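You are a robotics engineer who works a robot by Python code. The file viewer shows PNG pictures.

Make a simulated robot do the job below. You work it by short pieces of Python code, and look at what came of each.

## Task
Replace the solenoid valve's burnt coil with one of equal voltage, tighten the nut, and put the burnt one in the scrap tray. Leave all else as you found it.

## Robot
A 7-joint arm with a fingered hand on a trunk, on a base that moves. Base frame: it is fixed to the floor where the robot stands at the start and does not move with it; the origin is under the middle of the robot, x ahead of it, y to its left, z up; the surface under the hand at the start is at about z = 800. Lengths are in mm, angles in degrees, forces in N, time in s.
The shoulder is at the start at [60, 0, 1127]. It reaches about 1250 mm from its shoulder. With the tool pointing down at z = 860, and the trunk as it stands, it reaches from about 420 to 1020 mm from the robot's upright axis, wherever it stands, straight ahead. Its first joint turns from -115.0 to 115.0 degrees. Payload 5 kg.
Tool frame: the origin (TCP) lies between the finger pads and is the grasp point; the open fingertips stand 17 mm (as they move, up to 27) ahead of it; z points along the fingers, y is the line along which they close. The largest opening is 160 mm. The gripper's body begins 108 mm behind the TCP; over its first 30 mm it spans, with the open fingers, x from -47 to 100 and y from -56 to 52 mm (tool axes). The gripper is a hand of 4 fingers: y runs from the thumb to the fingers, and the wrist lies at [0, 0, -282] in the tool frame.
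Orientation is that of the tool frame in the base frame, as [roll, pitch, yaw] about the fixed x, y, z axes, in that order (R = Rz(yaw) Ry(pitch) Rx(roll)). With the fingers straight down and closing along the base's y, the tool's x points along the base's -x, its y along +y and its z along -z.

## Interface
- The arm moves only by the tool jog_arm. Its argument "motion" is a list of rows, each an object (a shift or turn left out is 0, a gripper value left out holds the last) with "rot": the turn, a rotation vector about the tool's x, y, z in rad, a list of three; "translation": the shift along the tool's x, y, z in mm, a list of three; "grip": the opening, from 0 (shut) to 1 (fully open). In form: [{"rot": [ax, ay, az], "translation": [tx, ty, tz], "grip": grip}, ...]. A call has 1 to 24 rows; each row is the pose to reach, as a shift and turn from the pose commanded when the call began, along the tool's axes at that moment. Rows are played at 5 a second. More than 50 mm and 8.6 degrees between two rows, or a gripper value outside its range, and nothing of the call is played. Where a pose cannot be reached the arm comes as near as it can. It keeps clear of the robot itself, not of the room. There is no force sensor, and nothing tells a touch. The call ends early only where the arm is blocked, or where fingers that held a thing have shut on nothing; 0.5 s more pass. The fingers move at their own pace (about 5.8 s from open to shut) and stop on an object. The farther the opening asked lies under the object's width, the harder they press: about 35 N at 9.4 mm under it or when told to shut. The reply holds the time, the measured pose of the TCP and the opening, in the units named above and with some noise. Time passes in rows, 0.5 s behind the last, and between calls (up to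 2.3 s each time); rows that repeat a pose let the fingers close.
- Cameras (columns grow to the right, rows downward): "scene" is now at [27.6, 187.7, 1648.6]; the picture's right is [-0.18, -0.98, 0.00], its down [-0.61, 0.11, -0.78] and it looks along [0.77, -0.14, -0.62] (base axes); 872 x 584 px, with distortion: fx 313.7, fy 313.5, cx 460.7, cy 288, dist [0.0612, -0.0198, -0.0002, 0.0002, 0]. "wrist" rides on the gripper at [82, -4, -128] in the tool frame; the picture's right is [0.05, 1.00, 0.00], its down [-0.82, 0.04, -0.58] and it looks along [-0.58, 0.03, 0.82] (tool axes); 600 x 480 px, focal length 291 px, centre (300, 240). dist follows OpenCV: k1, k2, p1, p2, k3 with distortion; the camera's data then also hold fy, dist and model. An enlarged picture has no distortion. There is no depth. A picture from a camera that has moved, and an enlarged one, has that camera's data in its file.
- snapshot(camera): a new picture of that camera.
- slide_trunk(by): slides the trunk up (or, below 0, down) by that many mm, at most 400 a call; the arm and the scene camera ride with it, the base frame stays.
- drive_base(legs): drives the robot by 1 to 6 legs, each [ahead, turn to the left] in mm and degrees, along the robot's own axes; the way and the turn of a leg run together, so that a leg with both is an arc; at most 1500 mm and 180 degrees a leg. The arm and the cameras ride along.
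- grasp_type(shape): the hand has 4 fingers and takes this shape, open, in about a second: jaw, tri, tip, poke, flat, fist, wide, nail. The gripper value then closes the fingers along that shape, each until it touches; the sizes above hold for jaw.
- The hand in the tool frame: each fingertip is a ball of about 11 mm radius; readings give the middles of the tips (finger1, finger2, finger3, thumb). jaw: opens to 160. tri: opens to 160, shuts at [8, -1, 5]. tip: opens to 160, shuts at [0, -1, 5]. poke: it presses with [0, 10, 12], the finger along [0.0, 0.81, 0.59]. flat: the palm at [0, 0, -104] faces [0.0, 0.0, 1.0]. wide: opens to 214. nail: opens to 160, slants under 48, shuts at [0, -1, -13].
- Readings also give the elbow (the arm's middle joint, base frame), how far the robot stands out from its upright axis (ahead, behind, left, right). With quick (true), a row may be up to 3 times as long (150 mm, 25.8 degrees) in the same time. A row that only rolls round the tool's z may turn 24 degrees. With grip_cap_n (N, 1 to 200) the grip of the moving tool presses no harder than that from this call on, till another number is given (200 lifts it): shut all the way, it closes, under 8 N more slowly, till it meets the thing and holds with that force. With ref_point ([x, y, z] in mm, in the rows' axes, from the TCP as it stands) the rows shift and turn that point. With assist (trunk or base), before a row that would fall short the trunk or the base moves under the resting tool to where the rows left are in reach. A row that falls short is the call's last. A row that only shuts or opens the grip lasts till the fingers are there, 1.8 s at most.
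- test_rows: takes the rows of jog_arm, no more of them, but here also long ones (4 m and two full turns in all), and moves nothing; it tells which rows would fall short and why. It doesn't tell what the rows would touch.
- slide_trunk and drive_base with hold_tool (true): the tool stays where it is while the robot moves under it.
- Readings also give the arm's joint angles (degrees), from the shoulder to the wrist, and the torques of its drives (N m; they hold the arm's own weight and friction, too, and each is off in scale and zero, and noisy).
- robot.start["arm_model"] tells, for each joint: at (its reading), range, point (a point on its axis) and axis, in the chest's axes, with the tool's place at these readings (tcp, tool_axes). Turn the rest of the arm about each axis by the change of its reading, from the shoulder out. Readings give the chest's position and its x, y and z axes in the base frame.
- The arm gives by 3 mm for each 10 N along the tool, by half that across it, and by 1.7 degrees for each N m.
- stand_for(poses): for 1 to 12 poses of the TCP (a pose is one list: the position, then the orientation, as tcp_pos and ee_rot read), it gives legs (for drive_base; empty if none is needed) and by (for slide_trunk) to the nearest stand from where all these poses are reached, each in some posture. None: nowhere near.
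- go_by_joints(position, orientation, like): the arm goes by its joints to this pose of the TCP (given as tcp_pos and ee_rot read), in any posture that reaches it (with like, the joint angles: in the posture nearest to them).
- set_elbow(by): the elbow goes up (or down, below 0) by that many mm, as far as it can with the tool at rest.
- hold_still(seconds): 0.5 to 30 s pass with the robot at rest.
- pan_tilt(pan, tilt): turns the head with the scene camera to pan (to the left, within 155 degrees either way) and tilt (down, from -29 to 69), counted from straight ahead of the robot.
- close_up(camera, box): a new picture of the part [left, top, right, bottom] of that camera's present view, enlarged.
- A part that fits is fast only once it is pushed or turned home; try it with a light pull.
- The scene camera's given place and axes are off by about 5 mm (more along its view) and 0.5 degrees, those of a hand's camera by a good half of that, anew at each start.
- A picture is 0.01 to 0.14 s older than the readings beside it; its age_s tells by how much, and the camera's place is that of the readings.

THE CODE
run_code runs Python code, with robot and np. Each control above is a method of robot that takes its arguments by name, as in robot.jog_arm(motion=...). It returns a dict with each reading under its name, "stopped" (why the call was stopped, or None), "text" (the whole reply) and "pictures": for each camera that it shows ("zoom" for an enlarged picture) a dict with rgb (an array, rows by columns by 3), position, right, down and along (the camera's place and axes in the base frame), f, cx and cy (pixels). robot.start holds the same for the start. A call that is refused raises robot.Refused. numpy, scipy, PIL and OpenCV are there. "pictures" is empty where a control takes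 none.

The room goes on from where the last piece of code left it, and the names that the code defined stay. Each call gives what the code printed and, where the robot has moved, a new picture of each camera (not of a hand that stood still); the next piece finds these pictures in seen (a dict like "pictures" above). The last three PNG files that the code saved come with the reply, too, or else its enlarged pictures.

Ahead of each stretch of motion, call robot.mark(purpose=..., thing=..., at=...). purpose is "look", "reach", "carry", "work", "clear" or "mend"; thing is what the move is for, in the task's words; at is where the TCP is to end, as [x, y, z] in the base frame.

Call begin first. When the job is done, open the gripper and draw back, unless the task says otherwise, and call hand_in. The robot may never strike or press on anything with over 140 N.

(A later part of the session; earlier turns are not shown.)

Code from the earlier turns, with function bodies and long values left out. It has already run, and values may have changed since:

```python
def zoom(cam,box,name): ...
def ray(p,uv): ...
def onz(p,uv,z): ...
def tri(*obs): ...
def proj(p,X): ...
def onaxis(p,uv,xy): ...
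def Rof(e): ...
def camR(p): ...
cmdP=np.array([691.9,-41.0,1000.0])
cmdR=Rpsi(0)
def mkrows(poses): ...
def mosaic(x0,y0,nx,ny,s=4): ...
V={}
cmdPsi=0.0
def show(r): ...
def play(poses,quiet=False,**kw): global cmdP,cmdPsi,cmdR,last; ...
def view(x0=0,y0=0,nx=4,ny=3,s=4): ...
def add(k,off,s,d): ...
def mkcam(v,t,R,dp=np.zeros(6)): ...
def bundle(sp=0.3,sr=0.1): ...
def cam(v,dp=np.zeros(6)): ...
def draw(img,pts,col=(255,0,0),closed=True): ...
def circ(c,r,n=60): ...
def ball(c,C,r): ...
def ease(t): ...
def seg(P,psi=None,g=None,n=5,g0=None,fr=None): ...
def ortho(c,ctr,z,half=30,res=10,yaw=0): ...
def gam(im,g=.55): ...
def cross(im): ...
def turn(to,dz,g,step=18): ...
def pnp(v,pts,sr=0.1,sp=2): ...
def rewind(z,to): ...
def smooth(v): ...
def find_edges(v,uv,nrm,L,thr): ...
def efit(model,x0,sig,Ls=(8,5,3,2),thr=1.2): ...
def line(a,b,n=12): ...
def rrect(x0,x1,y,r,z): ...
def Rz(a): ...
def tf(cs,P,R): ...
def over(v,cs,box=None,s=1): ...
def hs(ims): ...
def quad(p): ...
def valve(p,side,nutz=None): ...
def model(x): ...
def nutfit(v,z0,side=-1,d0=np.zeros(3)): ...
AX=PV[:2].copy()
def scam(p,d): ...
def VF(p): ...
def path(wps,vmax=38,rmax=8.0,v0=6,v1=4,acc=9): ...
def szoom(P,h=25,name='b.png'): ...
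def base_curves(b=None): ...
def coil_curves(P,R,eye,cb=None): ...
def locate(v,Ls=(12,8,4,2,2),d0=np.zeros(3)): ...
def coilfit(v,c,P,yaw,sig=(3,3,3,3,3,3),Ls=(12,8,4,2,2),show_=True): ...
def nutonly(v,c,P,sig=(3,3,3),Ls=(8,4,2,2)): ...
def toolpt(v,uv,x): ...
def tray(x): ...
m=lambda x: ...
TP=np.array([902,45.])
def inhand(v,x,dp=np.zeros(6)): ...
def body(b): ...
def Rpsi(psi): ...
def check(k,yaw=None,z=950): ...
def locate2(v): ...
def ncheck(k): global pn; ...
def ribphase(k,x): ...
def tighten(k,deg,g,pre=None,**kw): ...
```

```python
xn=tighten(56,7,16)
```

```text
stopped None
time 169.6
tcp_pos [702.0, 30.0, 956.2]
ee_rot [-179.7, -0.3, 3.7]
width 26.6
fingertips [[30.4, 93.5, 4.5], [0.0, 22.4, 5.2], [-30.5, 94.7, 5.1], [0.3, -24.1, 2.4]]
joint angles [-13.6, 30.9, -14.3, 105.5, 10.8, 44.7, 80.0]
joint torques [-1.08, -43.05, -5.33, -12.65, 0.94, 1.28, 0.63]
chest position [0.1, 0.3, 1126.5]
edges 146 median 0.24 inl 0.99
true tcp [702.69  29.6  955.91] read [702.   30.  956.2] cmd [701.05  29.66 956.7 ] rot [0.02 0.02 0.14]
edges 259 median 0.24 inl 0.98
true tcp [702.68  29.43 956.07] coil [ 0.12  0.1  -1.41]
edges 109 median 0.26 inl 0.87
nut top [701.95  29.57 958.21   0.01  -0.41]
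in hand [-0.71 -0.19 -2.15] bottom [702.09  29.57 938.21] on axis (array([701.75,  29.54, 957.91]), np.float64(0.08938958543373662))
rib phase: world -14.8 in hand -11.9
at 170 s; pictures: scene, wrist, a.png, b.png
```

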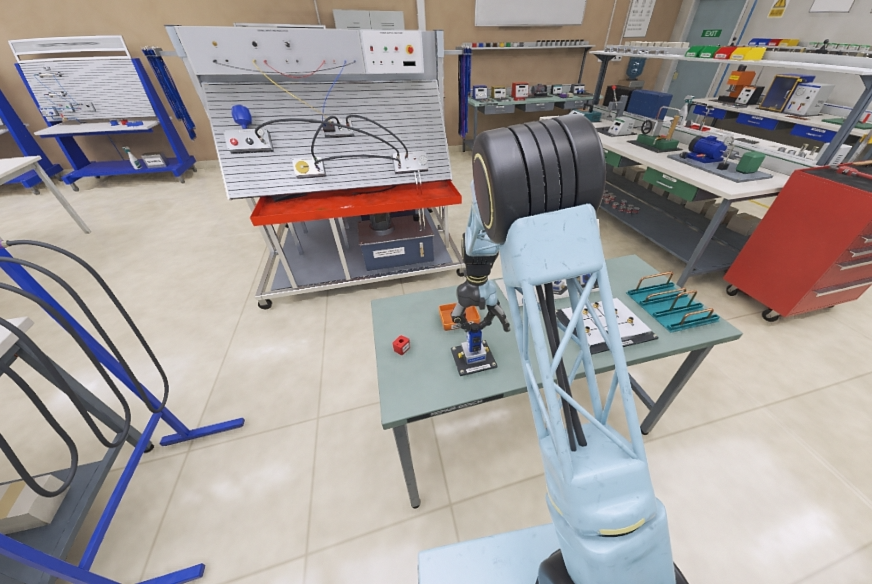

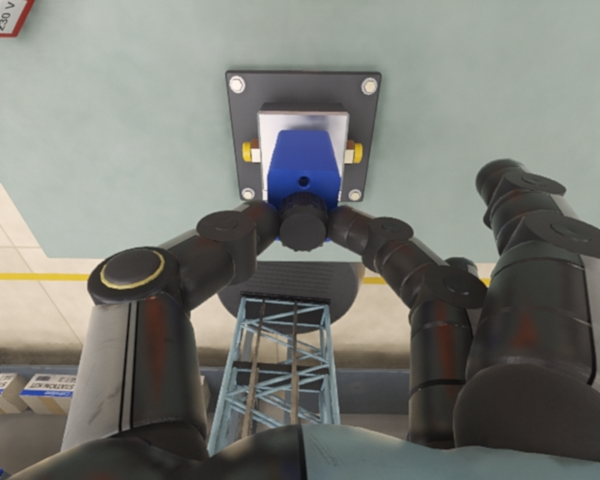

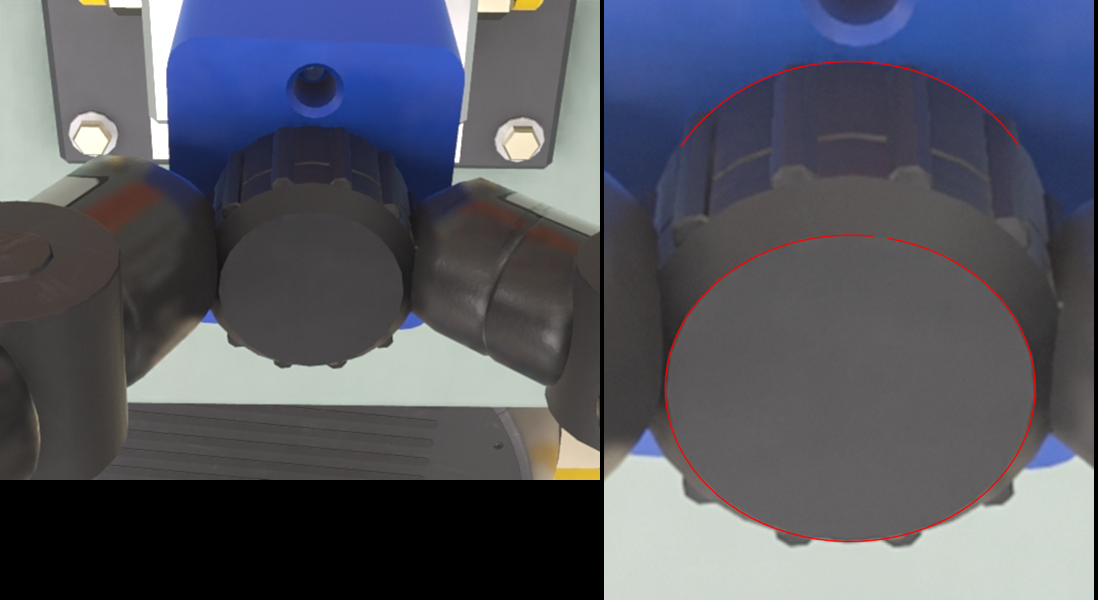

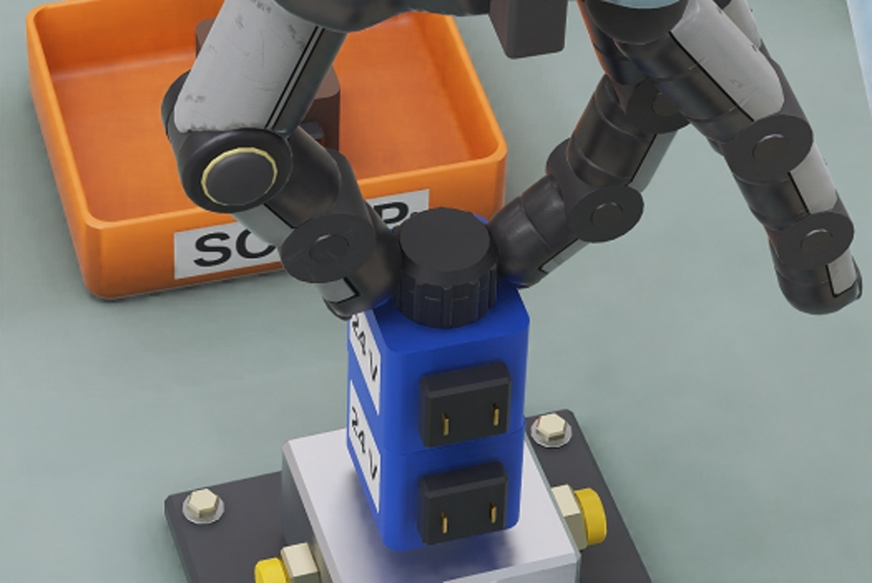

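```python
xn=tighten(57,14,16)
```

```text
stopped None
time 170.5
tcp_pos [702.2, 29.8, 956.3]
ee_rot [-179.8, -0.1, -10.0]
width 26.0
fingertips [[30.4, 93.5, 4.5], [0.2, 22.7, 6.6], [-30.5, 94.7, 5.1], [0.3, -24.1, 2.4]]
joint angles [-16.3, 31.3, -17.7, 105.4, 13.2, 45.1, 91.7]
joint torques [-0.13, -43.29, -5.93, -14.14, 0.81, 0.7, 0.79]
chest position [-0.0, 0.3, 1126.5]
edges 118 median 0.24 inl 0.97
true tcp [703.07  29.41 955.97] read [702.2  29.8 956.3] cmd [701.05  29.66 956.7 ] rot [ 0.01 -0.03  0.01]
edges 229 median 0.24 inl 0.96
true tcp [702.81  29.19 956.1 ] coil [ 0.15  0.14 -2.06]
edges 110 median 0.26 inl 0.89
nut top [701.88  29.5  957.82  -0.04  -0.5 ]
in hand [-0.97 -0.15 -1.72] bottom [702.05  29.49 937.82] on axis (array([701.72,  29.52, 957.59]), np.float64(0.11294826857219106))
rib phase: world 3.1 in hand -10.0
at 170 s; pictures: scene, wrist, a.png, b.png
```

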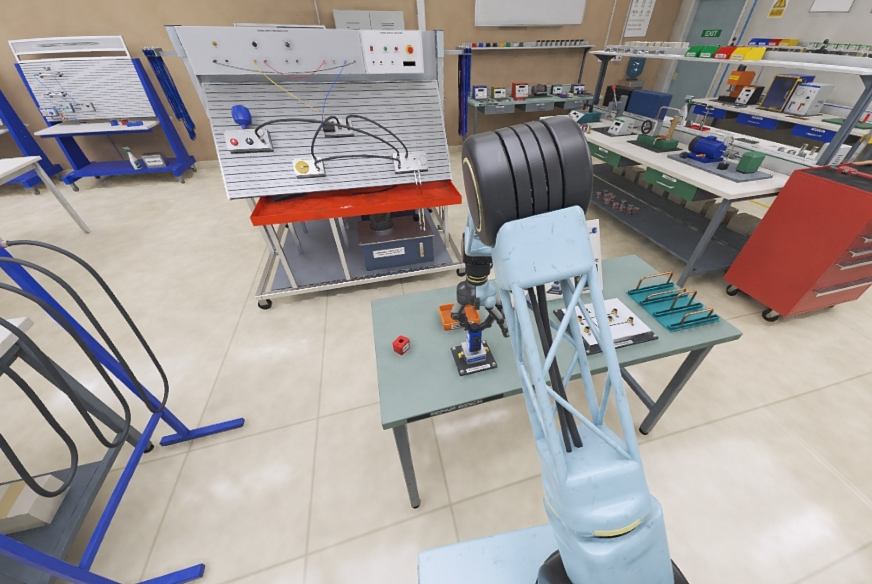

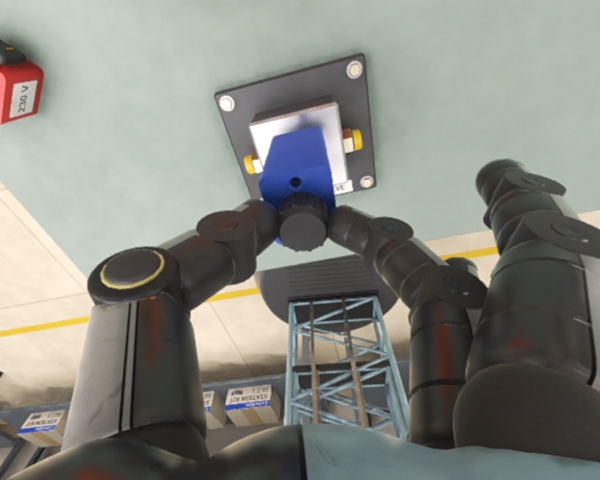

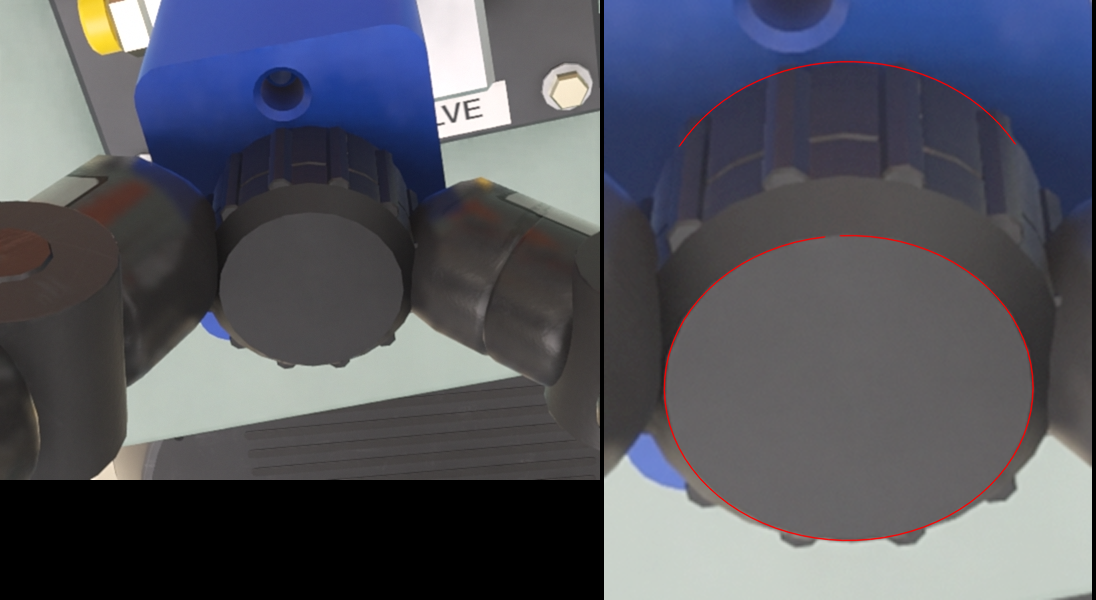

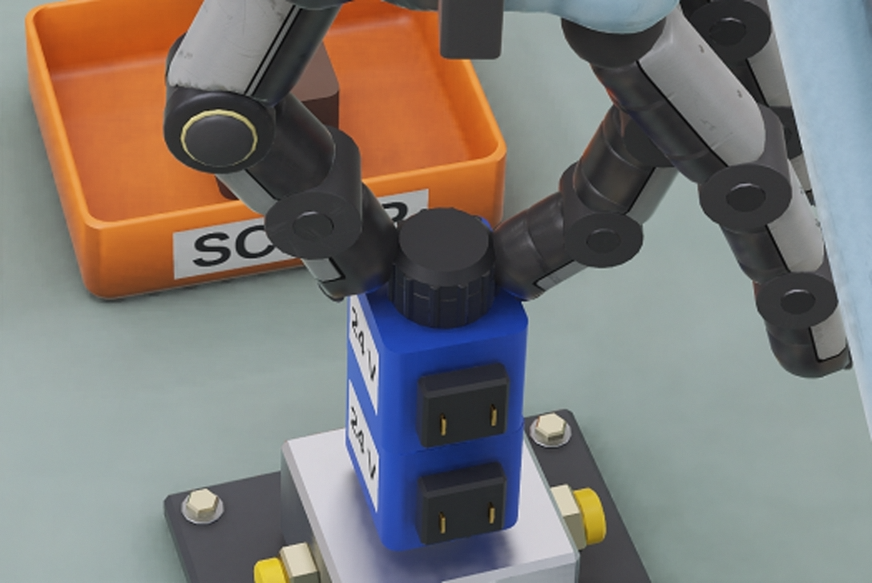

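```python
xn=tighten(58,14,16)
```

```text
stopped None
time 171.4
tcp_pos [702.6, 30.3, 956.1]
ee_rot [-180.0, 0.1, -23.7]
width 26.0
fingertips [[30.4, 93.5, 4.5], [0.2, 22.7, 6.6], [-30.5, 94.7, 5.1], [0.3, -24.1, 2.4]]
joint angles [-19.0, 31.8, -21.3, 105.2, 15.5, 45.9, 103.5]
joint torques [0.82, -42.22, -8.79, -12.42, 0.35, 1.48, 1.17]
chest position [0.2, 0.5, 1126.5]
edges 123 median 0.25 inl 0.97
true tcp [702.31  29.13 956.57] read [702.6  30.3 956.1] cmd [701.05  29.66 956.7 ] rot [-0.02 -0.   -0.07]
edges 237 median 0.25 inl 0.95
true tcp [702.09  29.01 956.61] coil [ 0.04  0.27 -2.5 ]
edges 110 median 0.24 inl 0.92
nut top [701.7   29.45 957.65  -0.21  -0.55]
in hand [-0.54 -0.25 -1.03] bottom [701.89  29.38 937.65] on axis (array([701.67,  29.46, 957.61]), np.float64(0.18390601653770136))
rib phase: world -5.5 in hand -4.6
at 171 s; pictures: scene, wrist, a.png, b.png
```

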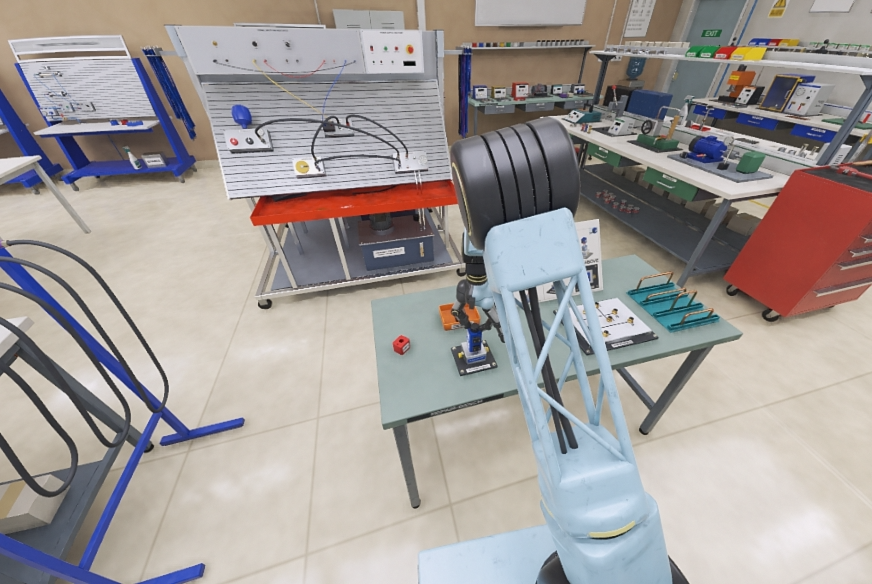

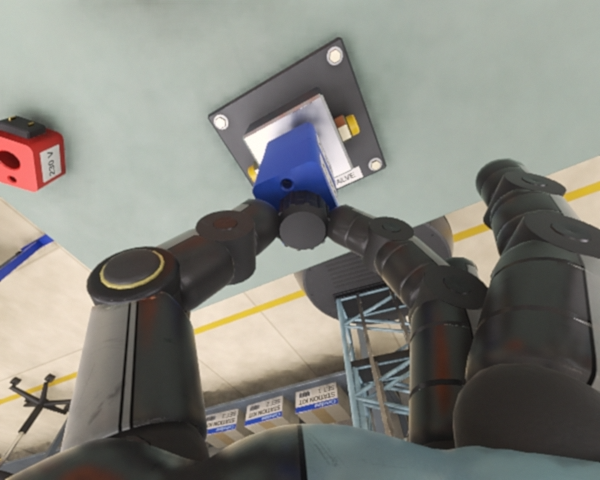

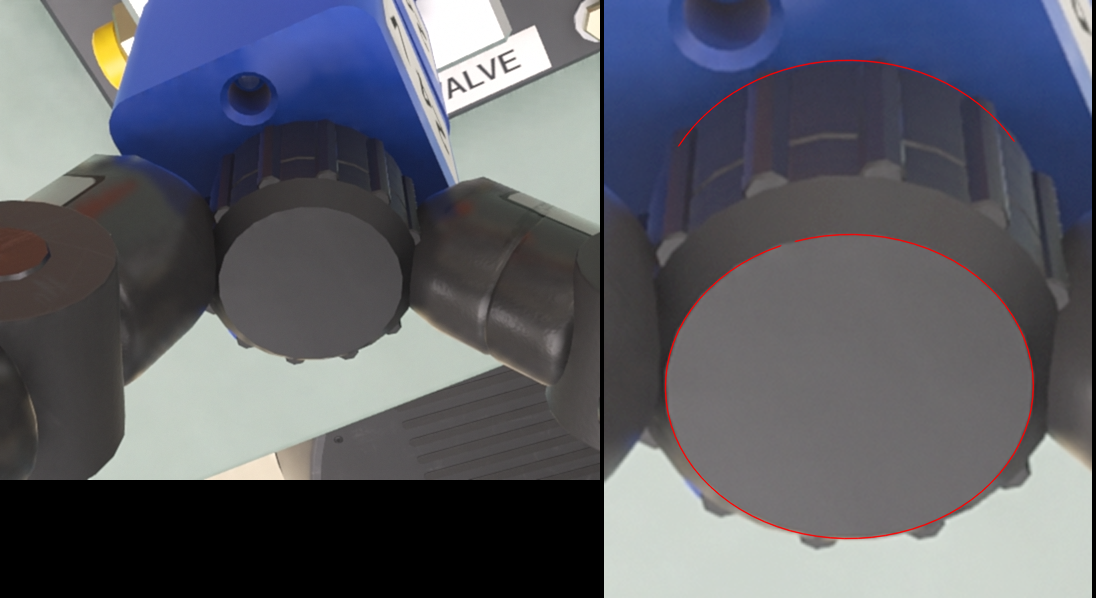

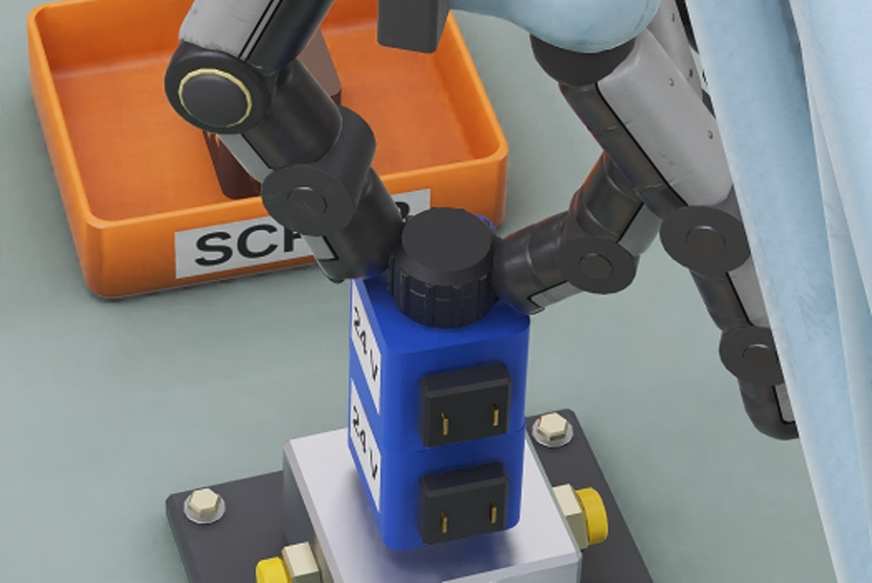

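```python
E=np.array([701.5,29.7,1070])
robot.mark(purpose='clear',thing='nut',at=E.tolist())
a=cmdPsi
rows=[(cmdP,a,48)]+path([(cmdP+[0,0,35],a,64),(E,a,90)],acc=5,v0=4)
r=play(rows)
V[59]=view(150,40,2,2);v=V[59];d=locate2(v);V[59,'n']=v
xn,i1=nutonly(v,cam(v,d),np.r_[AX,957.6],sig=(.2,.2,2));ribphase(59,xn)
sv=szoom([*AX,890],32,'a.png')
zt2=zoom('scene',[360,260,760,440],'b.png')
st=szoom([*TP,820],28,'c.png')
```

```text
stopped None
time 174.9
tcp_pos [699.7, 29.7, 1070.7]
ee_rot [-179.9, 0.0, -25.0]
width 87.7
fingertips [[30.4, 125.8, -14.9], [0.8, 54.5, 5.6], [-30.0, 124.2, -14.2], [-0.2, -57.3, 3.7]]
joint angles [-21.5, 24.4, -24.3, 100.8, 11.7, 57.3, 107.8]
joint torques [0.36, -38.23, -5.89, -14.76, 0.27, 0.68, 0.29]
chest position [-0.2, 0.5, 1126.5]
edges 146 median 0.0 inl 0.97
true tcp [ 700.6    29.01 1069.95] read [ 699.7   29.7 1070.7] cmd [ 701.5   29.7 1070. ] rot [-0.01 -0.02 -0.02]
edges 288 median 0.23 inl 0.95
true tcp [ 700.32   28.97 1069.95] coil [ 0.14  0.09 -2.19]
edges 110 median 0.25 inl 0.95
nut top [701.73  29.39 957.64  -0.    -0.  ]
rib phase: world -6.4 in hand -5.5
at 175 s; pictures: scene, wrist, a.png, b.png, c.png
```

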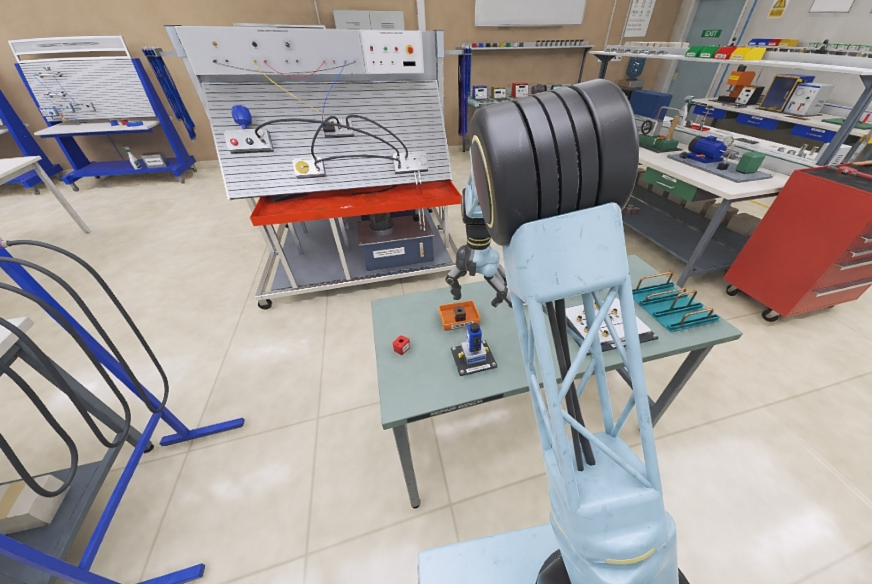

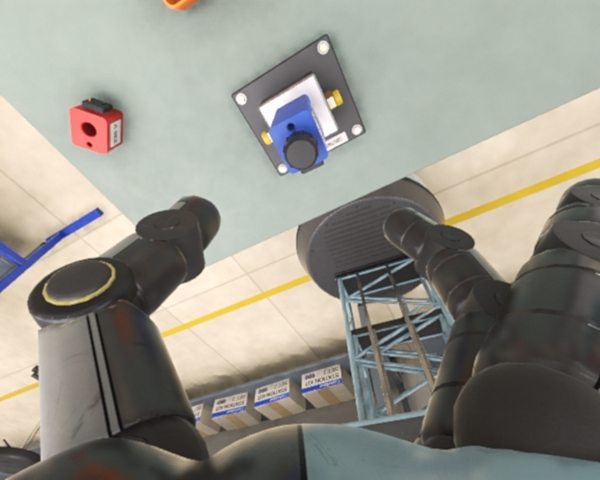

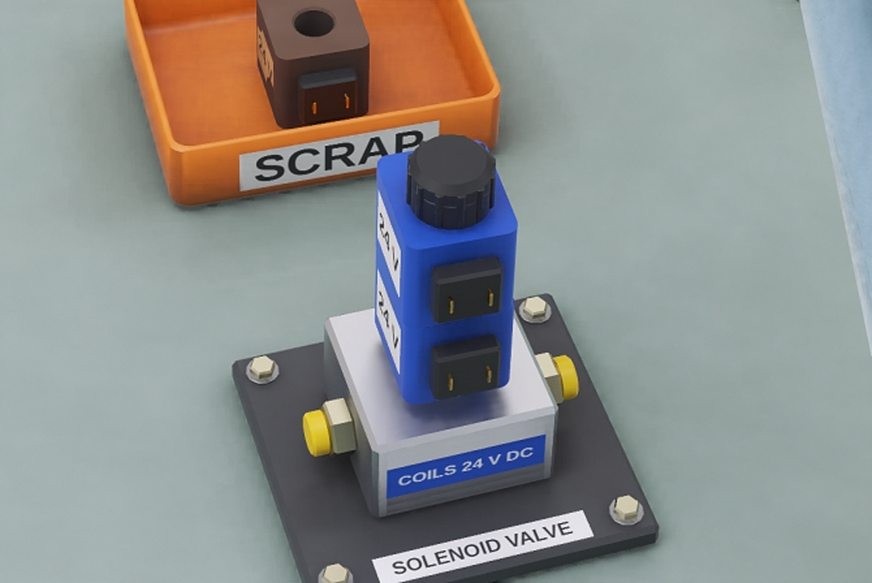

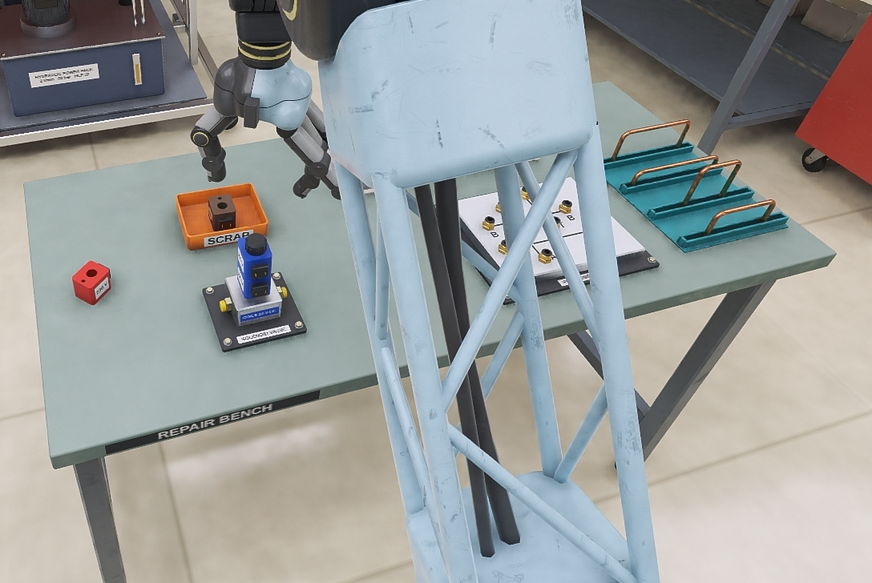

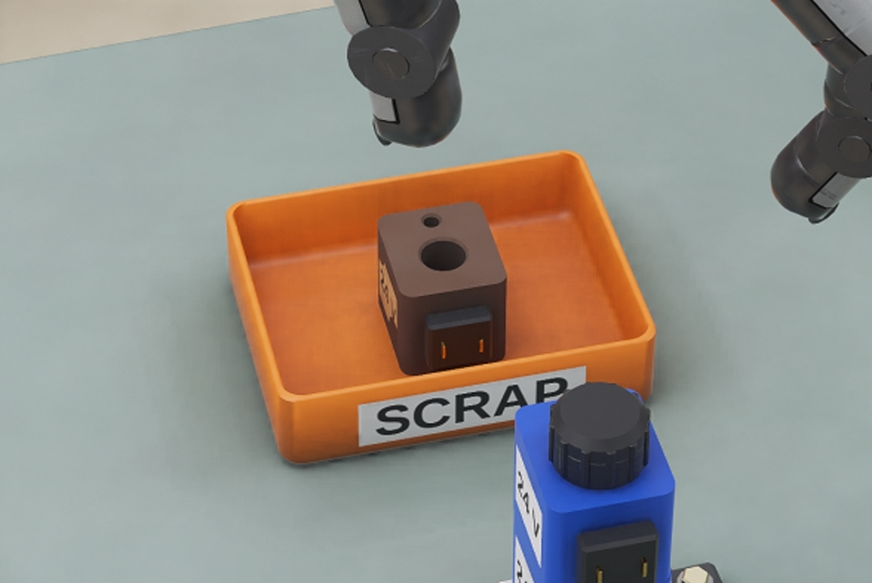

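Request:
hand_in()

```text
Handed in.
```

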